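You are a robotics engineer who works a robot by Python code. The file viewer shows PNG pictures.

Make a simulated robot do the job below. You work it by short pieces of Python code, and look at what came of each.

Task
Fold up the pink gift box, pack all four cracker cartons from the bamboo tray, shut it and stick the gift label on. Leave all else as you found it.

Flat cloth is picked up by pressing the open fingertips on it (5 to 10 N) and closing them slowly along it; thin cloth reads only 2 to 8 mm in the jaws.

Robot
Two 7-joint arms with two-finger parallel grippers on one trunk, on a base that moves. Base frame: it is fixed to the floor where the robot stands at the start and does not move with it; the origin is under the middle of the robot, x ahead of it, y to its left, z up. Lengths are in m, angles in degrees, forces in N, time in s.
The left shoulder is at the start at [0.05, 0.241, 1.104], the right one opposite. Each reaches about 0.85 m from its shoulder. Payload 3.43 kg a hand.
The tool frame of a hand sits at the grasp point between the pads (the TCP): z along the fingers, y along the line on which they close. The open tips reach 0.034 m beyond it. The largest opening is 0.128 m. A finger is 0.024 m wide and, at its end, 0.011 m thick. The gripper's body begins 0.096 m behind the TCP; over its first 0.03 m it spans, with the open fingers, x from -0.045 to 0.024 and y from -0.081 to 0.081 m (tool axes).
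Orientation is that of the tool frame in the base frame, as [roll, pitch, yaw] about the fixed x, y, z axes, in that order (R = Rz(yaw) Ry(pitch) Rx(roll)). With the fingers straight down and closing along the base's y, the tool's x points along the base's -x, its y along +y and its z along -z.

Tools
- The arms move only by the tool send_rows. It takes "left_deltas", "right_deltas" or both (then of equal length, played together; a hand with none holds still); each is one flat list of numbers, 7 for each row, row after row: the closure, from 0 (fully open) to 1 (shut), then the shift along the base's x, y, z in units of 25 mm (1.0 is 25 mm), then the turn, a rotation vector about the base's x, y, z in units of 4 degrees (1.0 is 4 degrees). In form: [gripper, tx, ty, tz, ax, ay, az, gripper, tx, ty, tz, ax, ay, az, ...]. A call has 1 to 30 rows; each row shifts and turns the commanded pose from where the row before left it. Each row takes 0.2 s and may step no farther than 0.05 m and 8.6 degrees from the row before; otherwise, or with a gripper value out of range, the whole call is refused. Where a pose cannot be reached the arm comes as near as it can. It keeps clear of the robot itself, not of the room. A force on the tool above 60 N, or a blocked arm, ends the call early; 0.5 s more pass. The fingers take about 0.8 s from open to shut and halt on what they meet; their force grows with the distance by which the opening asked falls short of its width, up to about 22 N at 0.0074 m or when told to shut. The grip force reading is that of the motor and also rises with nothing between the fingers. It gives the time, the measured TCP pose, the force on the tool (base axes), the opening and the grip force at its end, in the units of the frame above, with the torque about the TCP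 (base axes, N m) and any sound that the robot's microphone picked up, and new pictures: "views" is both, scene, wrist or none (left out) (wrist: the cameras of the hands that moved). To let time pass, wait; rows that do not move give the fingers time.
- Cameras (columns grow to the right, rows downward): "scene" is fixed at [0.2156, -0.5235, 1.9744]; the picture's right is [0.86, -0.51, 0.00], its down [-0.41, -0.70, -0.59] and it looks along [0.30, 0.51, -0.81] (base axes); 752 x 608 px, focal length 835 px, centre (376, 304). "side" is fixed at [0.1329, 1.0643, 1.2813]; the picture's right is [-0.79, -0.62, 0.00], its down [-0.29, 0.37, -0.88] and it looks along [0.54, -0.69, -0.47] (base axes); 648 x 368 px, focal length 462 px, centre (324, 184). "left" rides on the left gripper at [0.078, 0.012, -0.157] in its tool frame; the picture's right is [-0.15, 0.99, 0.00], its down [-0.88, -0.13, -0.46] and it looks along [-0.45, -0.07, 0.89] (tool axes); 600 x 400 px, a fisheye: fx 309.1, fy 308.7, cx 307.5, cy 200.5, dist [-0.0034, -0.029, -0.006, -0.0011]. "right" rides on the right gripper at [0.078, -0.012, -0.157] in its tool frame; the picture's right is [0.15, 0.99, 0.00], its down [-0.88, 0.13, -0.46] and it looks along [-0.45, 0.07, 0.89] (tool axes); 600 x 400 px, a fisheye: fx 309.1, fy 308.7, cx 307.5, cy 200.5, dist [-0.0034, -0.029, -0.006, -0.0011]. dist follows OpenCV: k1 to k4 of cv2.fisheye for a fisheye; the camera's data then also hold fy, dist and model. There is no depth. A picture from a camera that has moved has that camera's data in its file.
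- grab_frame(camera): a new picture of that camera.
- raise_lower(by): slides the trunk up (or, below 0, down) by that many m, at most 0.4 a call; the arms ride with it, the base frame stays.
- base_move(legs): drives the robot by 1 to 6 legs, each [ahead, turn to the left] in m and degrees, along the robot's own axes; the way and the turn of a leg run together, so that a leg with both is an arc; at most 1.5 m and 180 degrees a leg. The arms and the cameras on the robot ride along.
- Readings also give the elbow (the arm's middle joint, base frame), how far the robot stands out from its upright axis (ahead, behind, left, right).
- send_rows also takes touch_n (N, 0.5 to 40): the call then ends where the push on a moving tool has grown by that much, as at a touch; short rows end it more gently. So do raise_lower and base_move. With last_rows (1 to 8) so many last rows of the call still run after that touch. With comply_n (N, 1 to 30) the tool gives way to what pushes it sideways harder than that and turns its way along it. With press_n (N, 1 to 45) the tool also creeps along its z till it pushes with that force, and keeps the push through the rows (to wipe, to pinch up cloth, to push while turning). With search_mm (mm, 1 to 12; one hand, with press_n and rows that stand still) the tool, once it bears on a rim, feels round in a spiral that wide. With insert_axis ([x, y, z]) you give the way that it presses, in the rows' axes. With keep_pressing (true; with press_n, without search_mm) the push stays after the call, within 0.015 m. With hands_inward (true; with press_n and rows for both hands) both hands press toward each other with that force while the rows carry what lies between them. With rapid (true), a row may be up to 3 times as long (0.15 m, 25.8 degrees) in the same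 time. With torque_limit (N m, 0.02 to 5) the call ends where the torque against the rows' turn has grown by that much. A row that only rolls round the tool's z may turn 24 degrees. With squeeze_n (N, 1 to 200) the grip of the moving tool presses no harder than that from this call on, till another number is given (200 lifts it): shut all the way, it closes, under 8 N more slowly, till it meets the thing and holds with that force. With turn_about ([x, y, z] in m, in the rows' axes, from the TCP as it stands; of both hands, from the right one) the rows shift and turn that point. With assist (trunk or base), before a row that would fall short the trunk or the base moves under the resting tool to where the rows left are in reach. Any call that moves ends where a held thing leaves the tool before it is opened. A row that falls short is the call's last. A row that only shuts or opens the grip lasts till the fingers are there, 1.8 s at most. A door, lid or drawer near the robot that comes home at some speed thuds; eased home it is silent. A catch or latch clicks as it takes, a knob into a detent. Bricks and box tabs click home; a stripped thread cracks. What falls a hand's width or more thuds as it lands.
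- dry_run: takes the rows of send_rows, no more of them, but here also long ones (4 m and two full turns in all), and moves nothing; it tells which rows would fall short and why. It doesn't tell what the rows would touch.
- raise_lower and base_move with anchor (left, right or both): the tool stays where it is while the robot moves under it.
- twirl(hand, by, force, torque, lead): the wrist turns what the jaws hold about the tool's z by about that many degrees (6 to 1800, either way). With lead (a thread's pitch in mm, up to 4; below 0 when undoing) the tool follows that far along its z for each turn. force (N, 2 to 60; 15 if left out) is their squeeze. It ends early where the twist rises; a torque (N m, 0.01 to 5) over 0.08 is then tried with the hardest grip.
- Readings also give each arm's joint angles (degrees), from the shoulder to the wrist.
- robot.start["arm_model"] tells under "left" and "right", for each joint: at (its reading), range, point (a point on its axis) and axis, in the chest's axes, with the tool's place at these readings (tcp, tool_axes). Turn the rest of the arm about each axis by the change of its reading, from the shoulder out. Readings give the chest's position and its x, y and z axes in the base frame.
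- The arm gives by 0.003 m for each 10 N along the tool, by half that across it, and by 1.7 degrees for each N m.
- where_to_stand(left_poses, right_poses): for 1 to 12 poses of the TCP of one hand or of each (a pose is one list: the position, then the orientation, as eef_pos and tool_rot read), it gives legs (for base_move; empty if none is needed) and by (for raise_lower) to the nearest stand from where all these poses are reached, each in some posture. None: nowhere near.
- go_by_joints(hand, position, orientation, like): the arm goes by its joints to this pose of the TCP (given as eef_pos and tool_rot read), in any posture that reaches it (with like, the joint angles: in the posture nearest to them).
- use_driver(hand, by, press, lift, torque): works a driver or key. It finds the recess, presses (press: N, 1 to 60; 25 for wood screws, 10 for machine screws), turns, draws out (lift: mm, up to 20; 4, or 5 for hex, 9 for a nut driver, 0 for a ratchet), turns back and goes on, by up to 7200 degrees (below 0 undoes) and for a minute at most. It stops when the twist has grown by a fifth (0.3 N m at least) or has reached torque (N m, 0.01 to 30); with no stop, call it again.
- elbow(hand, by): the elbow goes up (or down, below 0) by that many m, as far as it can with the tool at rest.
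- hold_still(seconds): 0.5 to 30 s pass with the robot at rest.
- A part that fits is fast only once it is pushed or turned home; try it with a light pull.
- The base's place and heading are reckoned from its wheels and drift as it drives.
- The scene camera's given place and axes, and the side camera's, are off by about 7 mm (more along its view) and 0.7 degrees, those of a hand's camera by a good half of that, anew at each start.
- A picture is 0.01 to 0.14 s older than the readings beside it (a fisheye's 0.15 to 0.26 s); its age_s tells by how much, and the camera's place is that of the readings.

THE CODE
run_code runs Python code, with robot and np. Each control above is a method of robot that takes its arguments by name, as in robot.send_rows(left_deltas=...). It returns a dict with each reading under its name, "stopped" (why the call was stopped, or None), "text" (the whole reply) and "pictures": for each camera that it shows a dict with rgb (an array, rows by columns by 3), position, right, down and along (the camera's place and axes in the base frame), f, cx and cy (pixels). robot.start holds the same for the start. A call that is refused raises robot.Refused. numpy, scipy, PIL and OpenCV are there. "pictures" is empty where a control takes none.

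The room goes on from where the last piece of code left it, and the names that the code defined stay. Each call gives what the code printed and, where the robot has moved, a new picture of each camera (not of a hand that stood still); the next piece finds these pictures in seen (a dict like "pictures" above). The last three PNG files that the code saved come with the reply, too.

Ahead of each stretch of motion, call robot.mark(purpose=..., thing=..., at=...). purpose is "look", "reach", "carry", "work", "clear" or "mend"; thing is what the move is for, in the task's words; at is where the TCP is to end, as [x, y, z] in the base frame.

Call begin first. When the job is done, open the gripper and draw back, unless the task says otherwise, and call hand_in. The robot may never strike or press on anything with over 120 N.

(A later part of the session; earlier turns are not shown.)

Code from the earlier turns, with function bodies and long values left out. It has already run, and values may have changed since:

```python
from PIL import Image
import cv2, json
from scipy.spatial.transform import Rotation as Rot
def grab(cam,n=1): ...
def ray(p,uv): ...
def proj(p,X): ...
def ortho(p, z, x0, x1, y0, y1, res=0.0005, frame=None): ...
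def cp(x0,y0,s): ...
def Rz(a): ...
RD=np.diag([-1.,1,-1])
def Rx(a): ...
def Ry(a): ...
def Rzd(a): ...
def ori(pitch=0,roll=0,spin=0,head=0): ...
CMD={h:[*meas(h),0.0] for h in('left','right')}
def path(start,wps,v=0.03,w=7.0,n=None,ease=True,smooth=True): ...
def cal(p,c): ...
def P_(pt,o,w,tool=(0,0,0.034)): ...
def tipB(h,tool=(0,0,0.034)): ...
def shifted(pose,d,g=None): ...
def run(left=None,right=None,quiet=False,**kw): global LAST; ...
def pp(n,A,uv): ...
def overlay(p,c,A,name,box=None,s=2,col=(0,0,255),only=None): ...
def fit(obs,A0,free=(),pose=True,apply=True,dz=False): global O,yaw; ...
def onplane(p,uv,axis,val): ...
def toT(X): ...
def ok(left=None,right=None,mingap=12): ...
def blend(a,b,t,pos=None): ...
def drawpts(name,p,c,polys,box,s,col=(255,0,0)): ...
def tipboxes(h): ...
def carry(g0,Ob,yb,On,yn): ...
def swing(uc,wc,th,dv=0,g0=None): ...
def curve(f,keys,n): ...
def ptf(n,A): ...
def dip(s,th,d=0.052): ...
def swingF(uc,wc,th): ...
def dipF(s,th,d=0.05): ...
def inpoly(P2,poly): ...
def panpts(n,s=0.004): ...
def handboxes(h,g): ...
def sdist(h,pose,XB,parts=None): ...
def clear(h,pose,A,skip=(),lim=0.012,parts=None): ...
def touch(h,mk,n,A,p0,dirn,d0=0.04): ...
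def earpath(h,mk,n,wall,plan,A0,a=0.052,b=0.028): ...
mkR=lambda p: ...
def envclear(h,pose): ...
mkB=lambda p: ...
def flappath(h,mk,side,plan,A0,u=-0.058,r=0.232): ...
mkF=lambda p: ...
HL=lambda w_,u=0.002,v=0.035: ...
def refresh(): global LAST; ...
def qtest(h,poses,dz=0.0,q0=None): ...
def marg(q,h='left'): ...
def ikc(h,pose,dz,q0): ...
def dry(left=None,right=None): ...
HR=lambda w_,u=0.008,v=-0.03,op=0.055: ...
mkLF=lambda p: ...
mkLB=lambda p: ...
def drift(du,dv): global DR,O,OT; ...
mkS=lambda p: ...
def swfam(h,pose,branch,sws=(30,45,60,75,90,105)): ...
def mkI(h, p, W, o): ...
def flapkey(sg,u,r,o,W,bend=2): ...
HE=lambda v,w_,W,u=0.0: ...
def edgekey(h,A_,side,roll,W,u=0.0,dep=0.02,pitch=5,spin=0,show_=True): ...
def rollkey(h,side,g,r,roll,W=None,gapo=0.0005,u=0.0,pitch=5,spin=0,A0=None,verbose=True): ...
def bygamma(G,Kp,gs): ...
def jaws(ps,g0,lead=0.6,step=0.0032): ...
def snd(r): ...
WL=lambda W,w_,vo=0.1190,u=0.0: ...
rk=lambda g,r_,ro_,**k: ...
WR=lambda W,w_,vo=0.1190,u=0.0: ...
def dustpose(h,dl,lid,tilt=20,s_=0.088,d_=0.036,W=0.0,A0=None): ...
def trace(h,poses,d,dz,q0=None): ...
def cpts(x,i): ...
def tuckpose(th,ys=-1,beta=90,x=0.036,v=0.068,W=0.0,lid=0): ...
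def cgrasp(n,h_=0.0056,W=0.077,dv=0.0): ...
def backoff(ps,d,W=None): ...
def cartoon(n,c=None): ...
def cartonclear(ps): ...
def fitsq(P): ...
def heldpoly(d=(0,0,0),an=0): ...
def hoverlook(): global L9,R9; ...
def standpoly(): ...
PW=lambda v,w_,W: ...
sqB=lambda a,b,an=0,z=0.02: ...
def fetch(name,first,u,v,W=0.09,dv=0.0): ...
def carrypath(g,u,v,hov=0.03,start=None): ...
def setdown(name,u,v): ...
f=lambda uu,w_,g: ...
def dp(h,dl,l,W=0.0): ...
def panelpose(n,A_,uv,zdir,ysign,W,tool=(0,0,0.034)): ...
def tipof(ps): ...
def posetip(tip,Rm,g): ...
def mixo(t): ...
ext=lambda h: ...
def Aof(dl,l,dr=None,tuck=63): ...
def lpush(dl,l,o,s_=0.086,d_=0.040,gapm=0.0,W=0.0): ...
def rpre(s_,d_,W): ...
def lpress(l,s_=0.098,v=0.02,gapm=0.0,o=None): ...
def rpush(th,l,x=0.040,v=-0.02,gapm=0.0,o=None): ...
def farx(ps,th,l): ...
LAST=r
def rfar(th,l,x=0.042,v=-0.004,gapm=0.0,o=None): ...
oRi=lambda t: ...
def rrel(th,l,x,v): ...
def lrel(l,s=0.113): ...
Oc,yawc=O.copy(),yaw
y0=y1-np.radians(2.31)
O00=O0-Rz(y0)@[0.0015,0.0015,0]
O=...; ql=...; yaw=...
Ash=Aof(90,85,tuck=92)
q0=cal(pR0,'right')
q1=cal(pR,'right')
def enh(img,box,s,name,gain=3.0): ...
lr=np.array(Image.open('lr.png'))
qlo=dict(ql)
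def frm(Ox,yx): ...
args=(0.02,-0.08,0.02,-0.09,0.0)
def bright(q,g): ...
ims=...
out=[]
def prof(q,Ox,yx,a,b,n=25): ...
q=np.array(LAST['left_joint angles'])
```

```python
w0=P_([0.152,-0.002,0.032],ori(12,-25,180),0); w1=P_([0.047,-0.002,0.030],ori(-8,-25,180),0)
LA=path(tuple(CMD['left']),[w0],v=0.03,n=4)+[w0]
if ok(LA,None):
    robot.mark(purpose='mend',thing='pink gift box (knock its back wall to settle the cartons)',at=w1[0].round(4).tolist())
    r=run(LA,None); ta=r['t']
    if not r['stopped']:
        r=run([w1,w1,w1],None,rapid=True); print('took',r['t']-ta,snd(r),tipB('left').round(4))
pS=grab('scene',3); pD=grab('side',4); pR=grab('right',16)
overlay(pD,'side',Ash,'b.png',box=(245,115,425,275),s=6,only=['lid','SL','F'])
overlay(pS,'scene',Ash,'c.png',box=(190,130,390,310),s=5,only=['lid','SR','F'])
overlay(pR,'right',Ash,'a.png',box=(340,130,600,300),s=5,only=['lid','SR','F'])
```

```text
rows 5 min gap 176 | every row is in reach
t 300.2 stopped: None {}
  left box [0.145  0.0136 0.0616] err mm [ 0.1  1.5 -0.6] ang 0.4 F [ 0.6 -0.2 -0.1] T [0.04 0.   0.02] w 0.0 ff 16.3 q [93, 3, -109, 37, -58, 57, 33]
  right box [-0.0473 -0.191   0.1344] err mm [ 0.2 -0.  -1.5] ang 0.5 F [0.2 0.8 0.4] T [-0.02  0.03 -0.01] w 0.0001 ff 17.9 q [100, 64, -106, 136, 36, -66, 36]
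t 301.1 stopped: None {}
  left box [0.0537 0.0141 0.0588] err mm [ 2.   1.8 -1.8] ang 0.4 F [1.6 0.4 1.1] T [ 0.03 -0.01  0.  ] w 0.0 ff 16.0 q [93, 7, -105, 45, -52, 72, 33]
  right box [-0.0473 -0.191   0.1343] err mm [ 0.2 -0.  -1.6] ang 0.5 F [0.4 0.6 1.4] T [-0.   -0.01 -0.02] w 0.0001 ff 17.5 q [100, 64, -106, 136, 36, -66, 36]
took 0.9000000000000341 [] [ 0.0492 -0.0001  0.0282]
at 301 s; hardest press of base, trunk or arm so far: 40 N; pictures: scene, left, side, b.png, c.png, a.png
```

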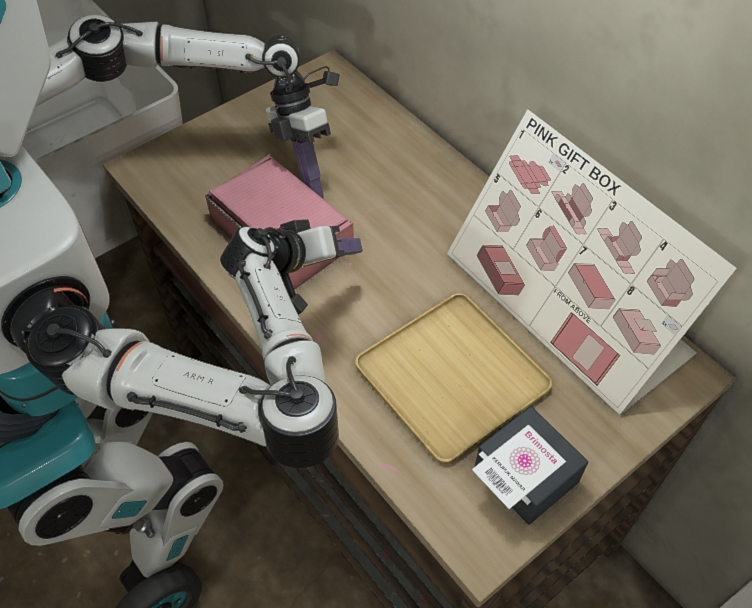

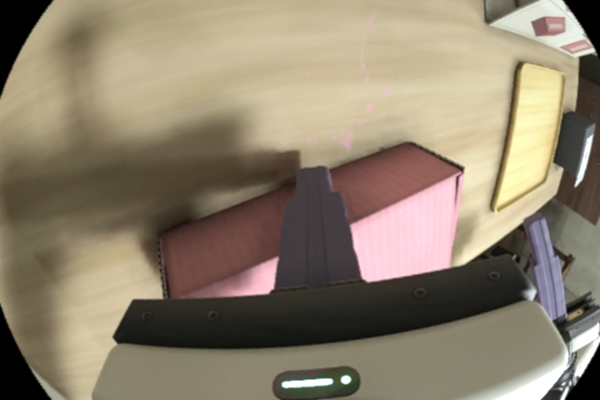

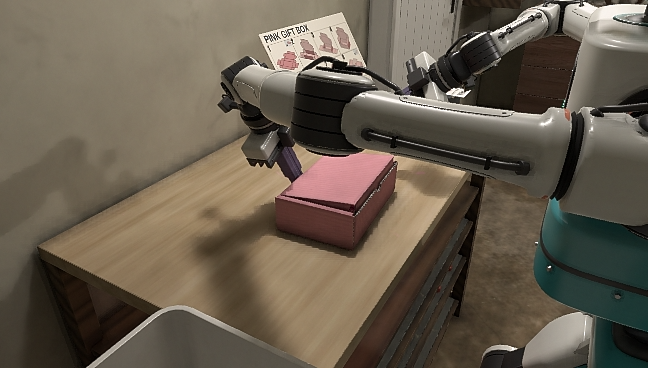

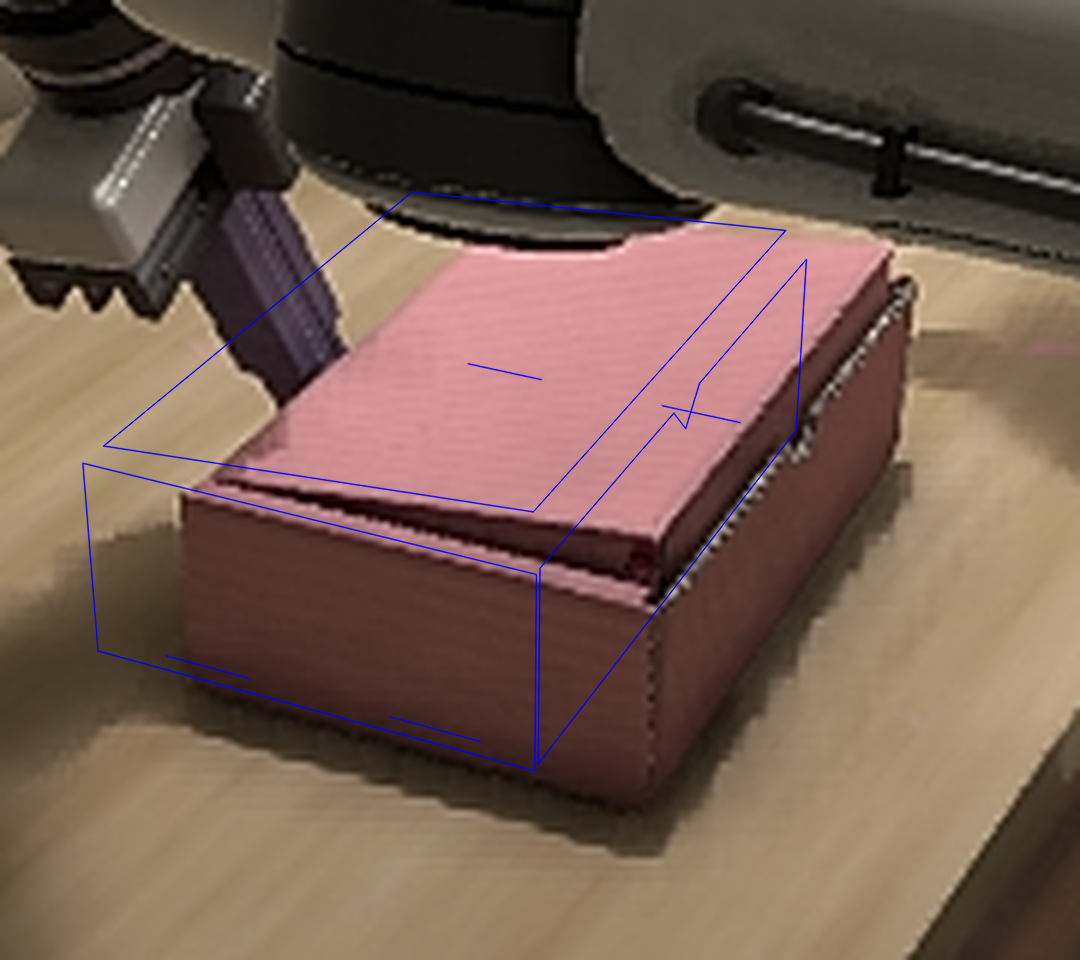

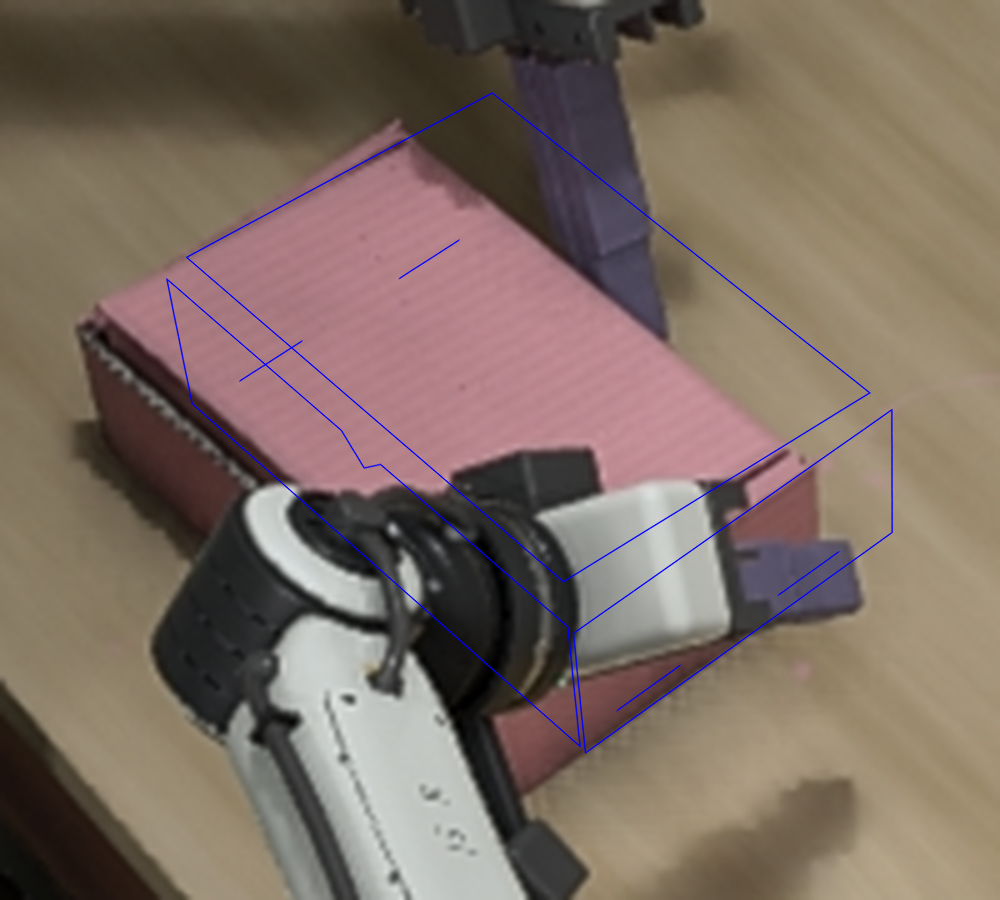

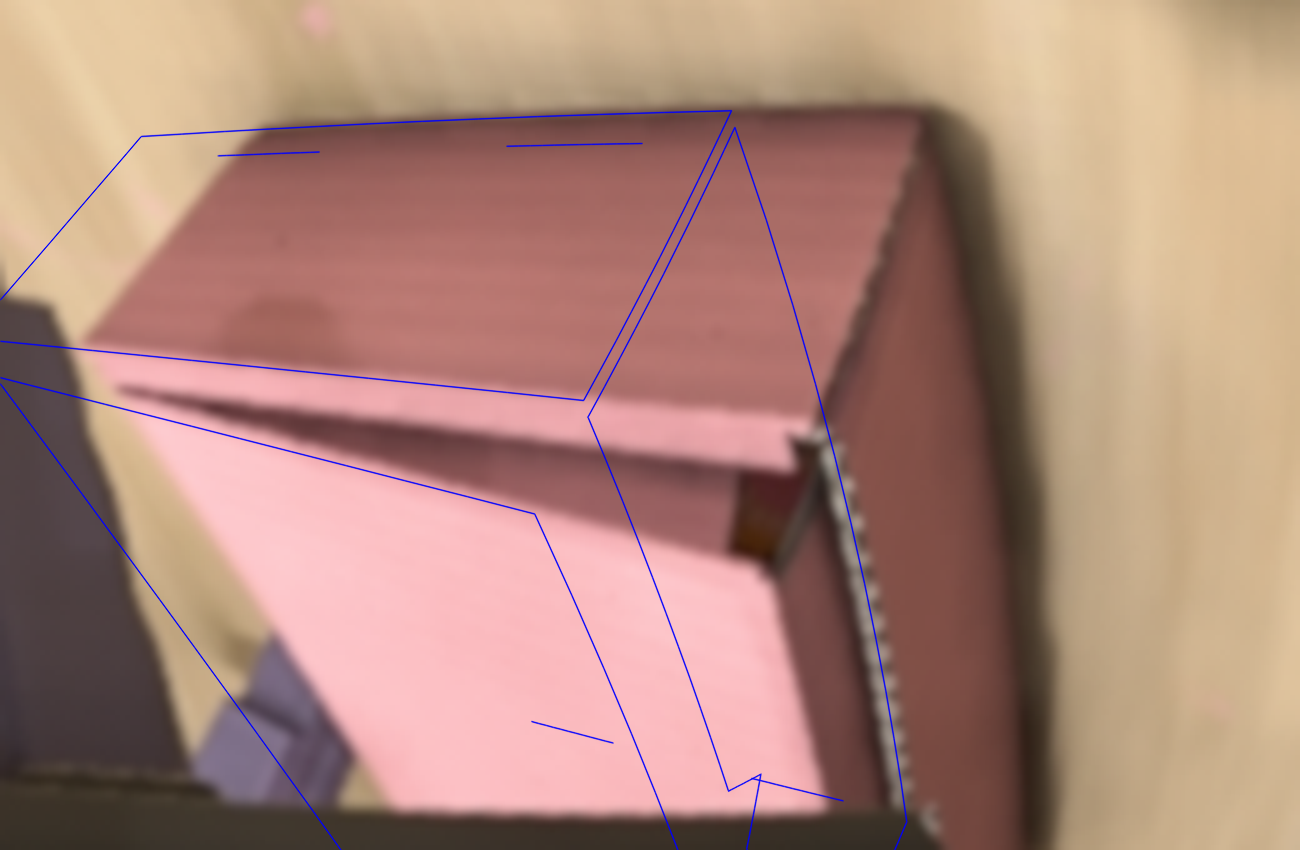

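```python
cD=cp(245,115,6); cS=cp(190,130,5); cR=cp(340,130,5)
O2,yaw2=O.copy(),yaw
obs=[(pD,'side','SL',(-0.075,0.1835),cD(650,610)),(pD,'side','SL',(0.075,0.1835),cD(184,495)),(pD,'side','SL',(-0.075,0.116),cD(645,806)),
     (pD,'side','lid',(0.2865,0.105),cD(652,538)),(pD,'side','lid',(0.2865,-0.105),cD(890,248)),(pD,'side','F',(-0.142,-0.1125),cD(910,288)),
     (pS,'scene','SR',(0.075,-0.1835),cS(815,468)),(pS,'scene','SL',(0.075,0.1835),cS(398,122)),(pS,'scene','SL',(-0.075,0.1835),cS(80,328)),(pS,'scene','lid',(0.2865,0.105),cS(98,305)),
     (pR,'right','lid',(0.2865,-0.105),cR(765,568)),(pR,'right','SR',(-0.075,-0.116),cR(925,116)),(pR,'right','SR',(0.075,-0.116),cR(266,138))]
A1=fit(obs,Ash,free=('lid',),apply=True)
q2=cal(pR,'right'); print('wall corner',onplane(q2,np.array([cR(817,436)]),2,0.0675).round(4), 'box T',toT(O).round(3))
args=(0.02,-0.08,0.02,-0.09,0.0)
ims=[ortho(qlo,*args,res=0.0002,frame=frm(O00,y0)),ortho(bright(q1,2.6),*args,res=0.0002,frame=frm(O2,yaw2)),ortho(bright(q2,2.6),*args,res=0.0002,frame=frm(O,yaw))]
out=[]
for im in ims:
    im=im.copy()
    for u in (0,-0.02,-0.03,-0.04,-0.07):
        y=int(round((0.02-u)/0.0002)); im[y,::6]=(0,0,255)
    im[::6,230]=(0,0,255)
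    out.append(im)
Image.fromarray(np.hstack(out)).save('a.png')
enh(pR['rgb'],(478,210,512,252),20,'',2.8).save('b.png')
```

```text
shift mm [-37.3   1.7  -0. ] turn -0.28 {'lid': 84.6} res [[0.7, -0.4], [0.2, -0.7], [0.5, 0.1], [-0.2, 0.4], [-0.1, 0.2], [-0.1, -1.1], [-0.8, -1.2], [-0.2, 0.2], [-1.0, -1.3], [0.6, -0.5], [-0.9, -0.4], [1.5, 0.4], [-0.8, -0.8]]
wall corner [[-0.0746 -0.1159  0.0675]] box T [-0.003 -0.07   0.   ]
at 301 s; hardest press of base, trunk or arm so far: 40 N; pictures: a.png, b.png
```

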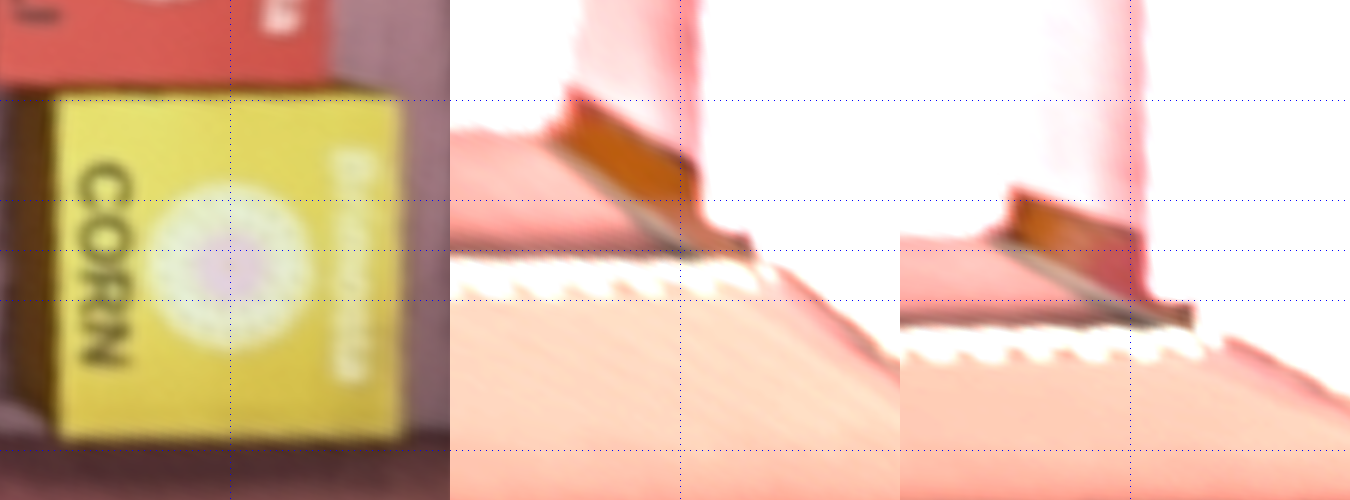

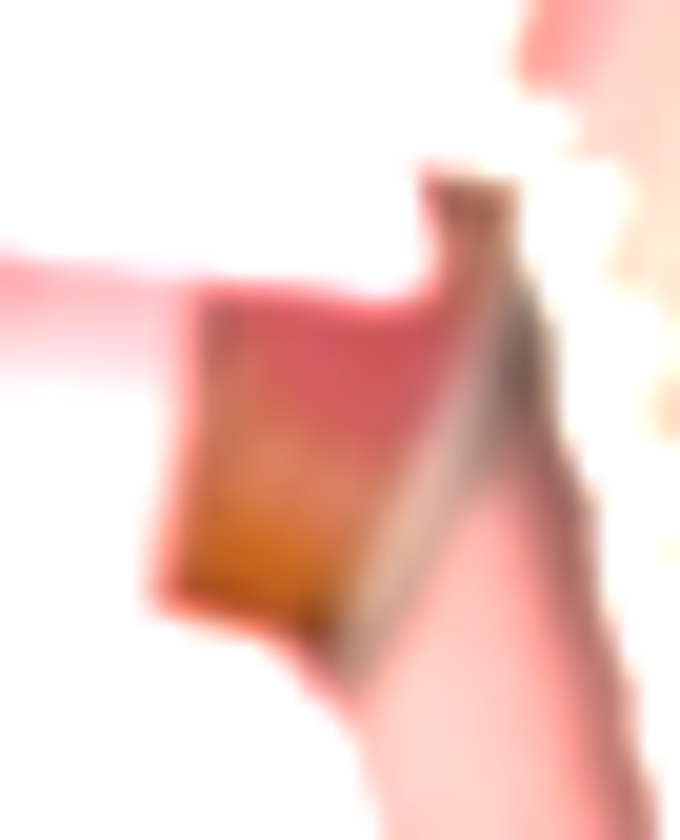

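```python
from scipy.ndimage import gaussian_filter, binary_erosion
def glimpse(q,Ox,yx,poly,box):
    x0,y0,x1,y1=box; S=4
    xs=x0+(np.arange((x1-x0)*S)+.5)/S-.5; ys=y0+(np.arange((y1-y0)*S)+.5)/S-.5
    X,Y=np.meshgrid(xs,ys); uv=np.c_[X.ravel(),Y.ravel()]
    d=ray(q,uv)@Rz(yx); o=(q['position']-Ox)@Rz(yx); P=(o+d*((0.02-o[2])/d[:,2])[:,None]).reshape(*X.shape,3)
    m=np.zeros(X.shape,np.uint8); cv2.fillPoly(m,[np.int32((np.array(poly)-[x0,y0]+.5)*S)],1)
    im=cv2.remap(q['rgb'].astype(np.float32),X.astype(np.float32),Y.astype(np.float32),cv2.INTER_LINEAR)
    return P,m.astype(bool),im
def cost(G,cu,cv_,sig):
    P,m,im=G; r=np.hypot(P[...,0]-cu,P[...,1]-cv_)
    B=np.stack([r<0.0083,(r>=0.0083)&(r<0.0166),r>=0.0166],-1).astype(float); B=gaussian_filter(B,(sig*4,sig*4,0))
    Y=np.c_[im[m][:,1]/im[m][:,0],im[m][:,2]/im[m][:,0]]
    prior=np.array([[.40,.42],[.62,.47],[.50,.08]]); lam=1.5
    A=np.r_[B[m],lam*np.eye(3)]; c=np.linalg.lstsq(A,np.r_[Y,lam*prior],rcond=None)[0]
    return np.sqrt(((A@c-np.r_[Y,lam*prior])**2).mean()),c
e2=cp(478,210,20); G2=glimpse(q2,O,yaw,[e2(260,350),e2(420,350),e2(335,540),e2(300,580),e2(220,560),e2(235,440)],(478,210,512,252))
e1=cp(435,205,20); G1=glimpse(q1,O2,yaw2,[e1(245,290),e1(390,280),e1(400,200),e1(420,200),e1(425,280),e1(290,480),e1(200,460)],(430,200,470,245))
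for nm,G in(('after knock 1',G1),('after knock 2',G2)):
    for sig in (1.0,1.6):
        res=[(cost(G,cu,cv_,sig)[0],cu,cv_) for cu in np.arange(-.042,-.026,.001) for cv_ in np.arange(-.052,-.039,.001)]
        res.sort(); print(nm,sig,[(round(a,4),round(b*1000,1),round(c*1000,1)) for a,b,c in res[:5]])
```

```text
after knock 1 1.0 [(np.float64(0.0202), np.float64(-37.0), np.float64(-43.0)), (np.float64(0.0206), np.float64(-37.0), np.float64(-44.0)), (np.float64(0.0209), np.float64(-37.0), np.float64(-42.0)), (np.float64(0.0215), np.float64(-37.0), np.float64(-45.0)), (np.float64(0.0218), np.float64(-36.0), np.float64(-42.0))]
after knock 1 1.6 [(np.float64(0.016), np.float64(-37.0), np.float64(-43.0)), (np.float64(0.0163), np.float64(-37.0), np.float64(-44.0)), (np.float64(0.0169), np.float64(-37.0), np.float64(-42.0)), (np.float64(0.0172), np.float64(-37.0), np.float64(-45.0)), (np.float64(0.0184), np.float64(-37.0), np.float64(-46.0))]
after knock 2 1.0 [(np.float64(0.0125), np.float64(-34.0), np.float64(-46.0)), (np.float64(0.0127), np.float64(-35.0), np.float64(-46.0)), (np.float64(0.0128), np.float64(-36.0), np.float64(-45.0)), (np.float64(0.0136), np.float64(-35.0), np.float64(-45.0)), (np.float64(0.0144), np.float64(-33.0), np.float64(-46.0))]
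after knock 2 1.6 [(np.float64(0.0109), np.float64(-35.0), np.float64(-45.0)), (np.float64(0.011), np.float64(-34.0), np.float64(-46.0)), (np.float64(0.0117), np.float64(-33.0), np.float64(-46.0)), (np.float64(0.0121), np.float64(-34.0), np.float64(-45.0)), (np.float64(0.0123), np.float64(-36.0), np.float64(-45.0))]
at 301 s; hardest press of base, trunk or arm so far: 40 N; pictures: none, as the robot has not moved
```

```python
oL2=ori(10,-15,180)
st=tuple(CMD['left'])
LA=path(st,[P_([0.098,-0.001,0.055],ori(-4,-23,180),0),P_([0.088,0.0,0.100],ori(2,-20,180),0),P_([0.01,0.0,0.104],ori(8,-16,180),0),lpress(84.6,0.116,0.006,gapm=0.007)],v=0.034)
print([clear('left',p,Ash,lim=0.008) for p in LA])
Lp=[lpress(l,0.116,0.006) for l in (85,87,89,91,93,94)]
if ok(LA+Lp,None):
    robot.mark(purpose='reach',thing='pink gift box (top of the lid)',at=LA[-1][0].round(4).tolist())
    r=run(LA,None)
    robot.mark(purpose='work',thing='pink gift box (press the lid home)',at=lpress(90,0.116,0.006)[0].round(4).tolist())
    r=run(Lp,None,touch_n=11); print(snd(r),tipB('left').round(4),tipof(lpress(90,0.116,0.006)).round(4))
pD=grab('side',4); overlay(pD,'side',Aof(90,90,tuck=90),'b.png',box=(255,125,415,265),s=7,only=['lid','SL','F'])
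```

```text
[{'B': (4, 'f+'), 'lid': (6, 'f+')}, {'B': (4, 'f+'), 'lid': (7, 'f+')}, {}, {}, {}, {}, {}, {}]
rows 14 min gap 106 | every row is in reach
t 303.0 stopped: None {}
  left box [-0.0349  0.0058  0.1244] err mm [ 0.4 -0.2  0.4] ang 0.0 F [0.7 0.6 0.4] T [ 0.02 -0.01  0.01] w 0.0 ff 16.2 q [120, 15, -117, 101, -71, 52, 82]
  right box [-0.0091 -0.1927  0.1343] err mm [ 0.2 -0.  -1.6] ang 0.5 F [0.7 0.6 0. ] T [ 0.02 -0.    0.01] w 0.0001 ff 17.2 q [100, 64, -107, 136, 35, -66, 36]
t 304.4 stopped: stopped in row 4 (left hand): the force on the tool changed by as much as was asked; the commanded pose now lies on the row's line, as far along as the tool got {}
  left box [-0.0363  0.0063  0.1175] err mm [0. 0. 0.] ang 0.0 F [-0.3  1.1  3.7] T [0.05 0.06 0.03] w 0.0 ff 16.3 q [120, 15, -118, 101, -72, 52, 83]
  right box [-0.0093 -0.1926  0.1344] err mm [0. 0. 0.] ang 0.0 F [-1.2  0.9  0.2] T [-0.   -0.02  0.02] w 0.0001 ff 17.5 q [100, 64, -107, 136, 35, -66, 36]
[] [-0.0304 -0.0024  0.0851] [-0.0307 -0.0027  0.0737]
at 304 s; hardest press of base, trunk or arm so far: 40 N; pictures: scene, left, side, b.png
```

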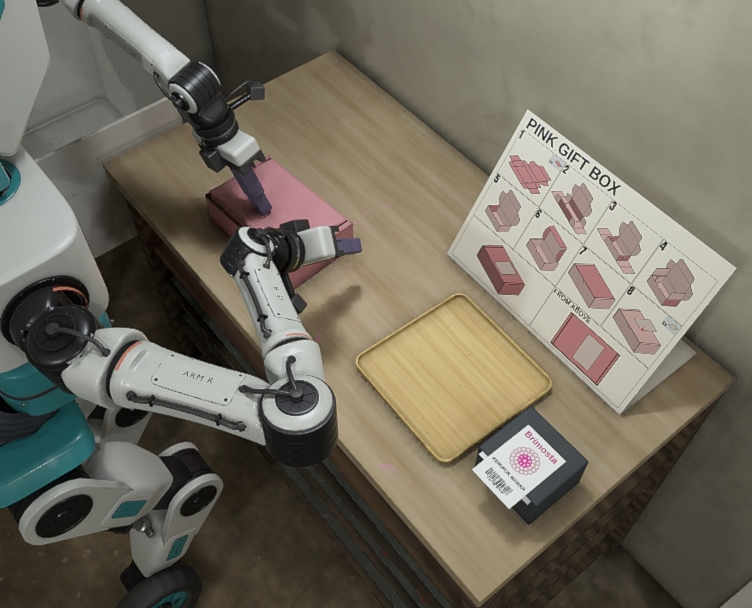

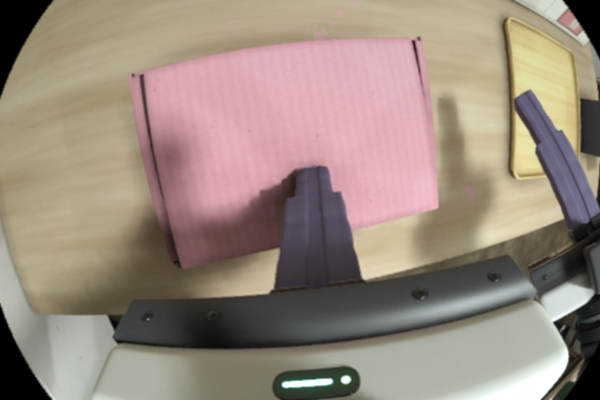

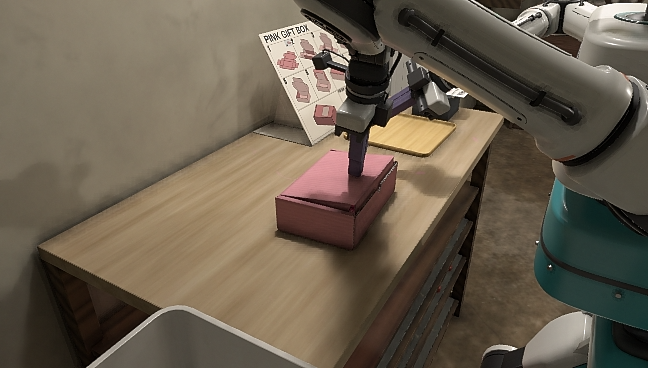

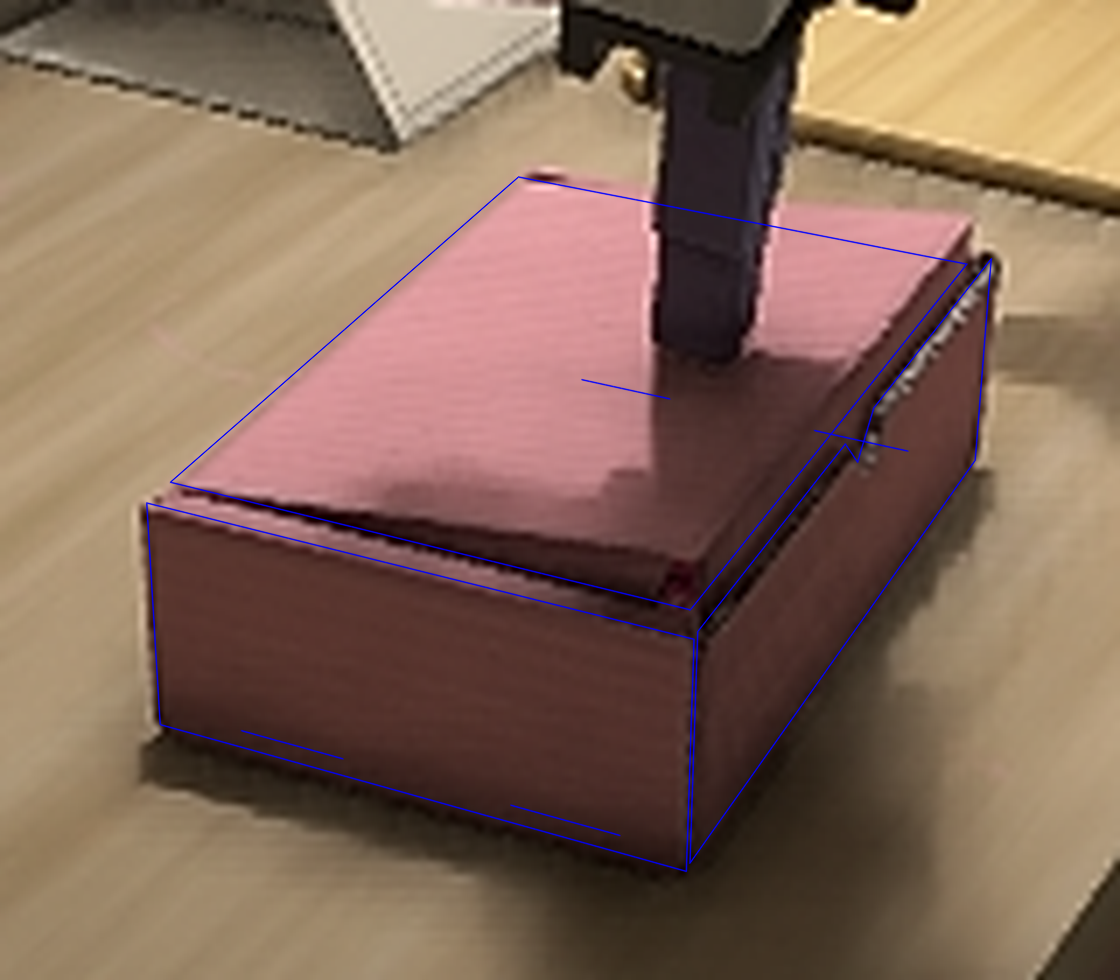

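```python
def ori2(pitch,roll,spin): return Ry(-pitch)@Rx(roll)@Rzd(spin)@RD
def side(h,pt,pitch,roll=15,tilt=0.0,du=0.0):
    """closed fingers; pt = middle of the tip's inner edge, in the box frame; tilt about the box's back bottom edge"""
    sg=1 if h=='left' else -1
    o=ori2(pitch,-sg*roll,180 if h=='left' else 90)
    C=np.array([[0,.0105,.034],[0,-.0105,.034]] if h=='left' else [[.012,0,.034],[-.012,0,.034]]); c=C[np.argmin(sg*(C@o.T)[:,1])]
    pv=np.array([0.076,0,-0.003]); Rt=Ry(tilt); p=np.array([pt[0],sg*pt[1],pt[2]])
    return P_(pv+Rt@(p-pv)+[du,0,0],Rt@o,0.0,tool=c)
print(tipof(side('left',(-0.048,0.1174,0.038),26,tilt=46)).round(3),(Rz(yaw).T@side('left',(-0.048,0.1174,0.038),26,tilt=46)[1][:,2]).round(2))
for h in('left','right'):
    print(h)
    seqp=path(tuple(CMD[h]),[side(h,(-0.052,0.125,0.10),26)],n=4,ease=False,smooth=False)+[side(h,(-0.052,0.1064,0.083),26),side(h,(-0.048,0.1174,0.038),26)]+[side(h,(-0.048,0.1174,0.038),26,tilt=t) for t in (15,30,48)]+[side(h,(-0.048,0.1174,0.038),26,tilt=t,du=d) for t,d in ((25,0.03),(0,0.05))]
    trace(h,seqp,0,0)
    print(clear(h,side(h,(-0.052,0.1064,0.083),26),Ash),clear(h,side(h,(-0.048,0.1174,0.038),26),Ash))
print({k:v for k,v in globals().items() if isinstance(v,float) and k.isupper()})
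```

```text
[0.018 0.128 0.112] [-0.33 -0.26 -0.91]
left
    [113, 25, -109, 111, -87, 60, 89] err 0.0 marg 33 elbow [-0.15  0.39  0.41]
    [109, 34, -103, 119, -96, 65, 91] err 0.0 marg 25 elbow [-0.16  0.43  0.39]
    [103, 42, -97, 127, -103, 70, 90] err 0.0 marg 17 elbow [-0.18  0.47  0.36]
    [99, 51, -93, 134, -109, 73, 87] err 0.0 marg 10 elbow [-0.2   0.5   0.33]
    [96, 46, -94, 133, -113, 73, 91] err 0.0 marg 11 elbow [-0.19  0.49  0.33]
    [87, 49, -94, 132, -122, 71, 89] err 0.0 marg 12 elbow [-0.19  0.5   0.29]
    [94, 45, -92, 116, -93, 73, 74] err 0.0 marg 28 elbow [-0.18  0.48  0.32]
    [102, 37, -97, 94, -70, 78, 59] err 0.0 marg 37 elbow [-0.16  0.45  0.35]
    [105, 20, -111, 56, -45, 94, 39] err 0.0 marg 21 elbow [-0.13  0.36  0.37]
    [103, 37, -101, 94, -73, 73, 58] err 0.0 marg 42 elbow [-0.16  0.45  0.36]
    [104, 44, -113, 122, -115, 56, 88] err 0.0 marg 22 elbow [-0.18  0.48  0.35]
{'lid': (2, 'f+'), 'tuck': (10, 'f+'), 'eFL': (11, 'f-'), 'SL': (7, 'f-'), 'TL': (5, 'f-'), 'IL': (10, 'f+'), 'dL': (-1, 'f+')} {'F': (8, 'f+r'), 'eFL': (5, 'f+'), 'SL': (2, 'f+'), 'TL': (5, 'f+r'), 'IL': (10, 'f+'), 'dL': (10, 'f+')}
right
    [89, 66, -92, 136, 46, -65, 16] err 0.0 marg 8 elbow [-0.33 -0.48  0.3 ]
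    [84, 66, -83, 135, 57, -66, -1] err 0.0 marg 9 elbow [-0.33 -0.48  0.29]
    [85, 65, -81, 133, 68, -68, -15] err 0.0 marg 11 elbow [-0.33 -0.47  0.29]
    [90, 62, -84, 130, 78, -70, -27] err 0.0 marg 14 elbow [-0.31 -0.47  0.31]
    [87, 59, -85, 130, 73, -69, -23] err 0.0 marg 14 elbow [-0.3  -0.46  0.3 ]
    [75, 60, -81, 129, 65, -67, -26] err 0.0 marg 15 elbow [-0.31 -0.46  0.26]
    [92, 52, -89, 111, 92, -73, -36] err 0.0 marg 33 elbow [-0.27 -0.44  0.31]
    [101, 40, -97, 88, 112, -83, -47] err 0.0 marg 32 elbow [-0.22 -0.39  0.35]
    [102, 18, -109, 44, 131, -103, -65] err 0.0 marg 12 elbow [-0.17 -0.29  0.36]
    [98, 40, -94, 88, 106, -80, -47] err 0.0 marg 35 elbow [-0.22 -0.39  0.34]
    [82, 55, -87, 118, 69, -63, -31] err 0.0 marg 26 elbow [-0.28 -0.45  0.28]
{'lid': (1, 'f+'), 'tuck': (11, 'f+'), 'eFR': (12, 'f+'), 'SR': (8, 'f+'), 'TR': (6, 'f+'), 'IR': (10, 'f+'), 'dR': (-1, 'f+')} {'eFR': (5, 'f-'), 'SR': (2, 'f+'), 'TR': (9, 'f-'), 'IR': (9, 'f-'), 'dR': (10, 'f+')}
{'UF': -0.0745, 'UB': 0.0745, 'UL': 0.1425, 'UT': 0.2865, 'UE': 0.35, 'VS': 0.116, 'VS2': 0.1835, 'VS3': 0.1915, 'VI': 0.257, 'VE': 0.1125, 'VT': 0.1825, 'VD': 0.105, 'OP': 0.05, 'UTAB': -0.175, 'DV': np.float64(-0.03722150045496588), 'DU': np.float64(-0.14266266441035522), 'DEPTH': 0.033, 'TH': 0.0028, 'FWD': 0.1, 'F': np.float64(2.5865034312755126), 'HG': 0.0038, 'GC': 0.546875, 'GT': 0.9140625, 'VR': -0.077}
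at 304 s; hardest press of base, trunk or arm so far: 40 N; pictures: none, as the robot has not moved
```

```python
pre={h:side(h,(-0.052,0.1064+0.007,0.081),26,roll=8) for h in('left','right')}
st=tuple(CMD['left'])
LA=path(st,[shifted(st,(0,0.012,0.012)),side('left',(-0.048,0.095,0.098),22,roll=11),side('left',(-0.052,0.119,0.092),26,roll=8),pre['left']],v=0.028)
RA=path(tuple(CMD['right']),[side('right',(-0.050,0.128,0.092),28,roll=8),pre['right']],n=len(LA))
print([clear('left',p,Ash,lim=0.006) for p in LA]); print([clear('right',p,Ash,lim=0.006) for p in RA])
LA+=[LA[-1]]; RA+=[RA[-1]]
if ok(LA,RA):
    robot.mark(purpose='mend',thing='pink gift box (side edges of the lid, to ease it up)',at=RA[-1][0].round(4).tolist())
    r=run(LA,RA); print(snd(r))
    pS=grab('scene',3); pD=grab('side',3); pR=grab('right',3); pL=grab('left',3)
    overlay(pR,'right',Ash,'a.png',box=(170,60,470,300),s=4,only=['lid','SR','F','TR'])
    overlay(pL,'left',Ash,'b.png',box=(220,40,560,300),s=4,only=['lid','SL','F','TL'])
```

```text
[{}, {}, {}, {}, {}, {}, {'TL': (5, 'f+')}]
[{}, {}, {}, {}, {}, {}, {'TR': (6, 'f+'), 'dR': (6, 'f+')}]
rows 8 min gap 117 | every row is in reach
Traceback (most recent call last):
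  File "code174", line 10, in <module>
    r=run(LA,RA); print(snd(r))
  File "code18", line 5, in run
    r=robot.send_rows(**k,**kw); LAST=r
Refused: row 3 steps farther than a row can; nothing moved
at 304 s; hardest press of base, trunk or arm so far: 40 N; pictures: scene, side
```

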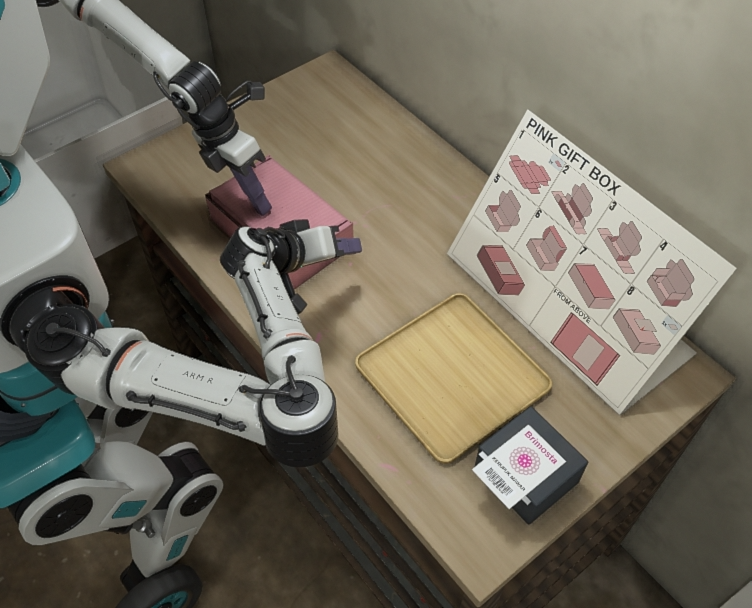

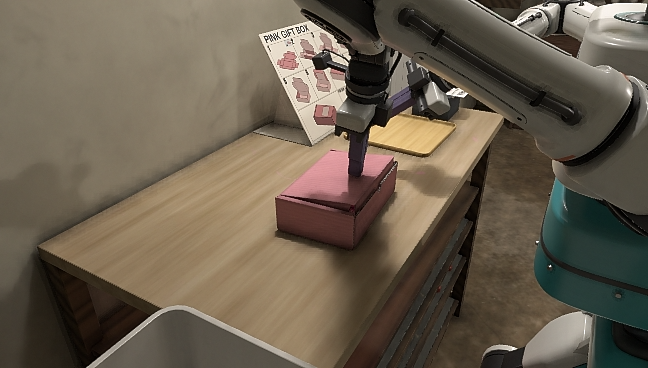

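```python
def steps(h,ps):
    K=[CMD[h]]+list(ps); return round(max(np.linalg.norm(b[0]-a[0]) for a,b in zip(K,K[1:])),3),round(max(np.degrees(Rot.from_matrix(b[1]@a[1].T).magnitude()) for a,b in zip(K,K[1:])),1)
LA=path(st,[shifted(st,(0,0.012,0.012)),side('left',(-0.048,0.095,0.098),22,roll=11),side('left',(-0.052,0.119,0.092),26,roll=8),pre['left']],v=0.028,n=9)
RA=path(tuple(CMD['right']),[side('right',(-0.050,0.128,0.092),28,roll=8),pre['right']],n=9)
LA+=[LA[-1]]; RA+=[RA[-1]]; print(steps('left',LA),steps('right',RA))
if ok(LA,RA):
    robot.mark(purpose='mend',thing='pink gift box (side edges of the lid, to ease it up)',at=RA[-1][0].round(4).tolist())
    r=run(LA,RA); print(snd(r))
    pS=grab('scene',3); pD=grab('side',3); pR=grab('right',3); pL=grab('left',3)
    overlay(pR,'right',Ash,'a.png',box=(170,60,470,300),s=4,only=['lid','SR','F','TR'])
    overlay(pL,'left',Ash,'b.png',box=(220,40,560,300),s=4,only=['lid','SL','F','TL'])
```

```text
(np.float64(0.02), np.float64(3.5)) (np.float64(0.013), np.float64(6.9))
rows 10 min gap 115 | every row is in reach
t 306.8 stopped: None {}
  left box [-0.0668  0.1289  0.1086] err mm [-0.7  0.3 -1.4] ang 0.4 F [-0.5  0.2  0.2] T [-0.01  0.    0.01] w 0.0 ff 16.4 q [130, 31, -128, 131, -103, 53, 104]
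  right box [-0.0667 -0.1292  0.1119] err mm [-0.7  0.9  2.1] ang 0.3 F [0.5 0.4 0.6] T [-0.02  0.01 -0.01] w 0.0001 ff 17.9 q [111, 52, -109, 130, 75, -65, -13]
[]
at 307 s; hardest press of base, trunk or arm so far: 40 N; pictures: scene, right, left, side, a.png, b.png
```

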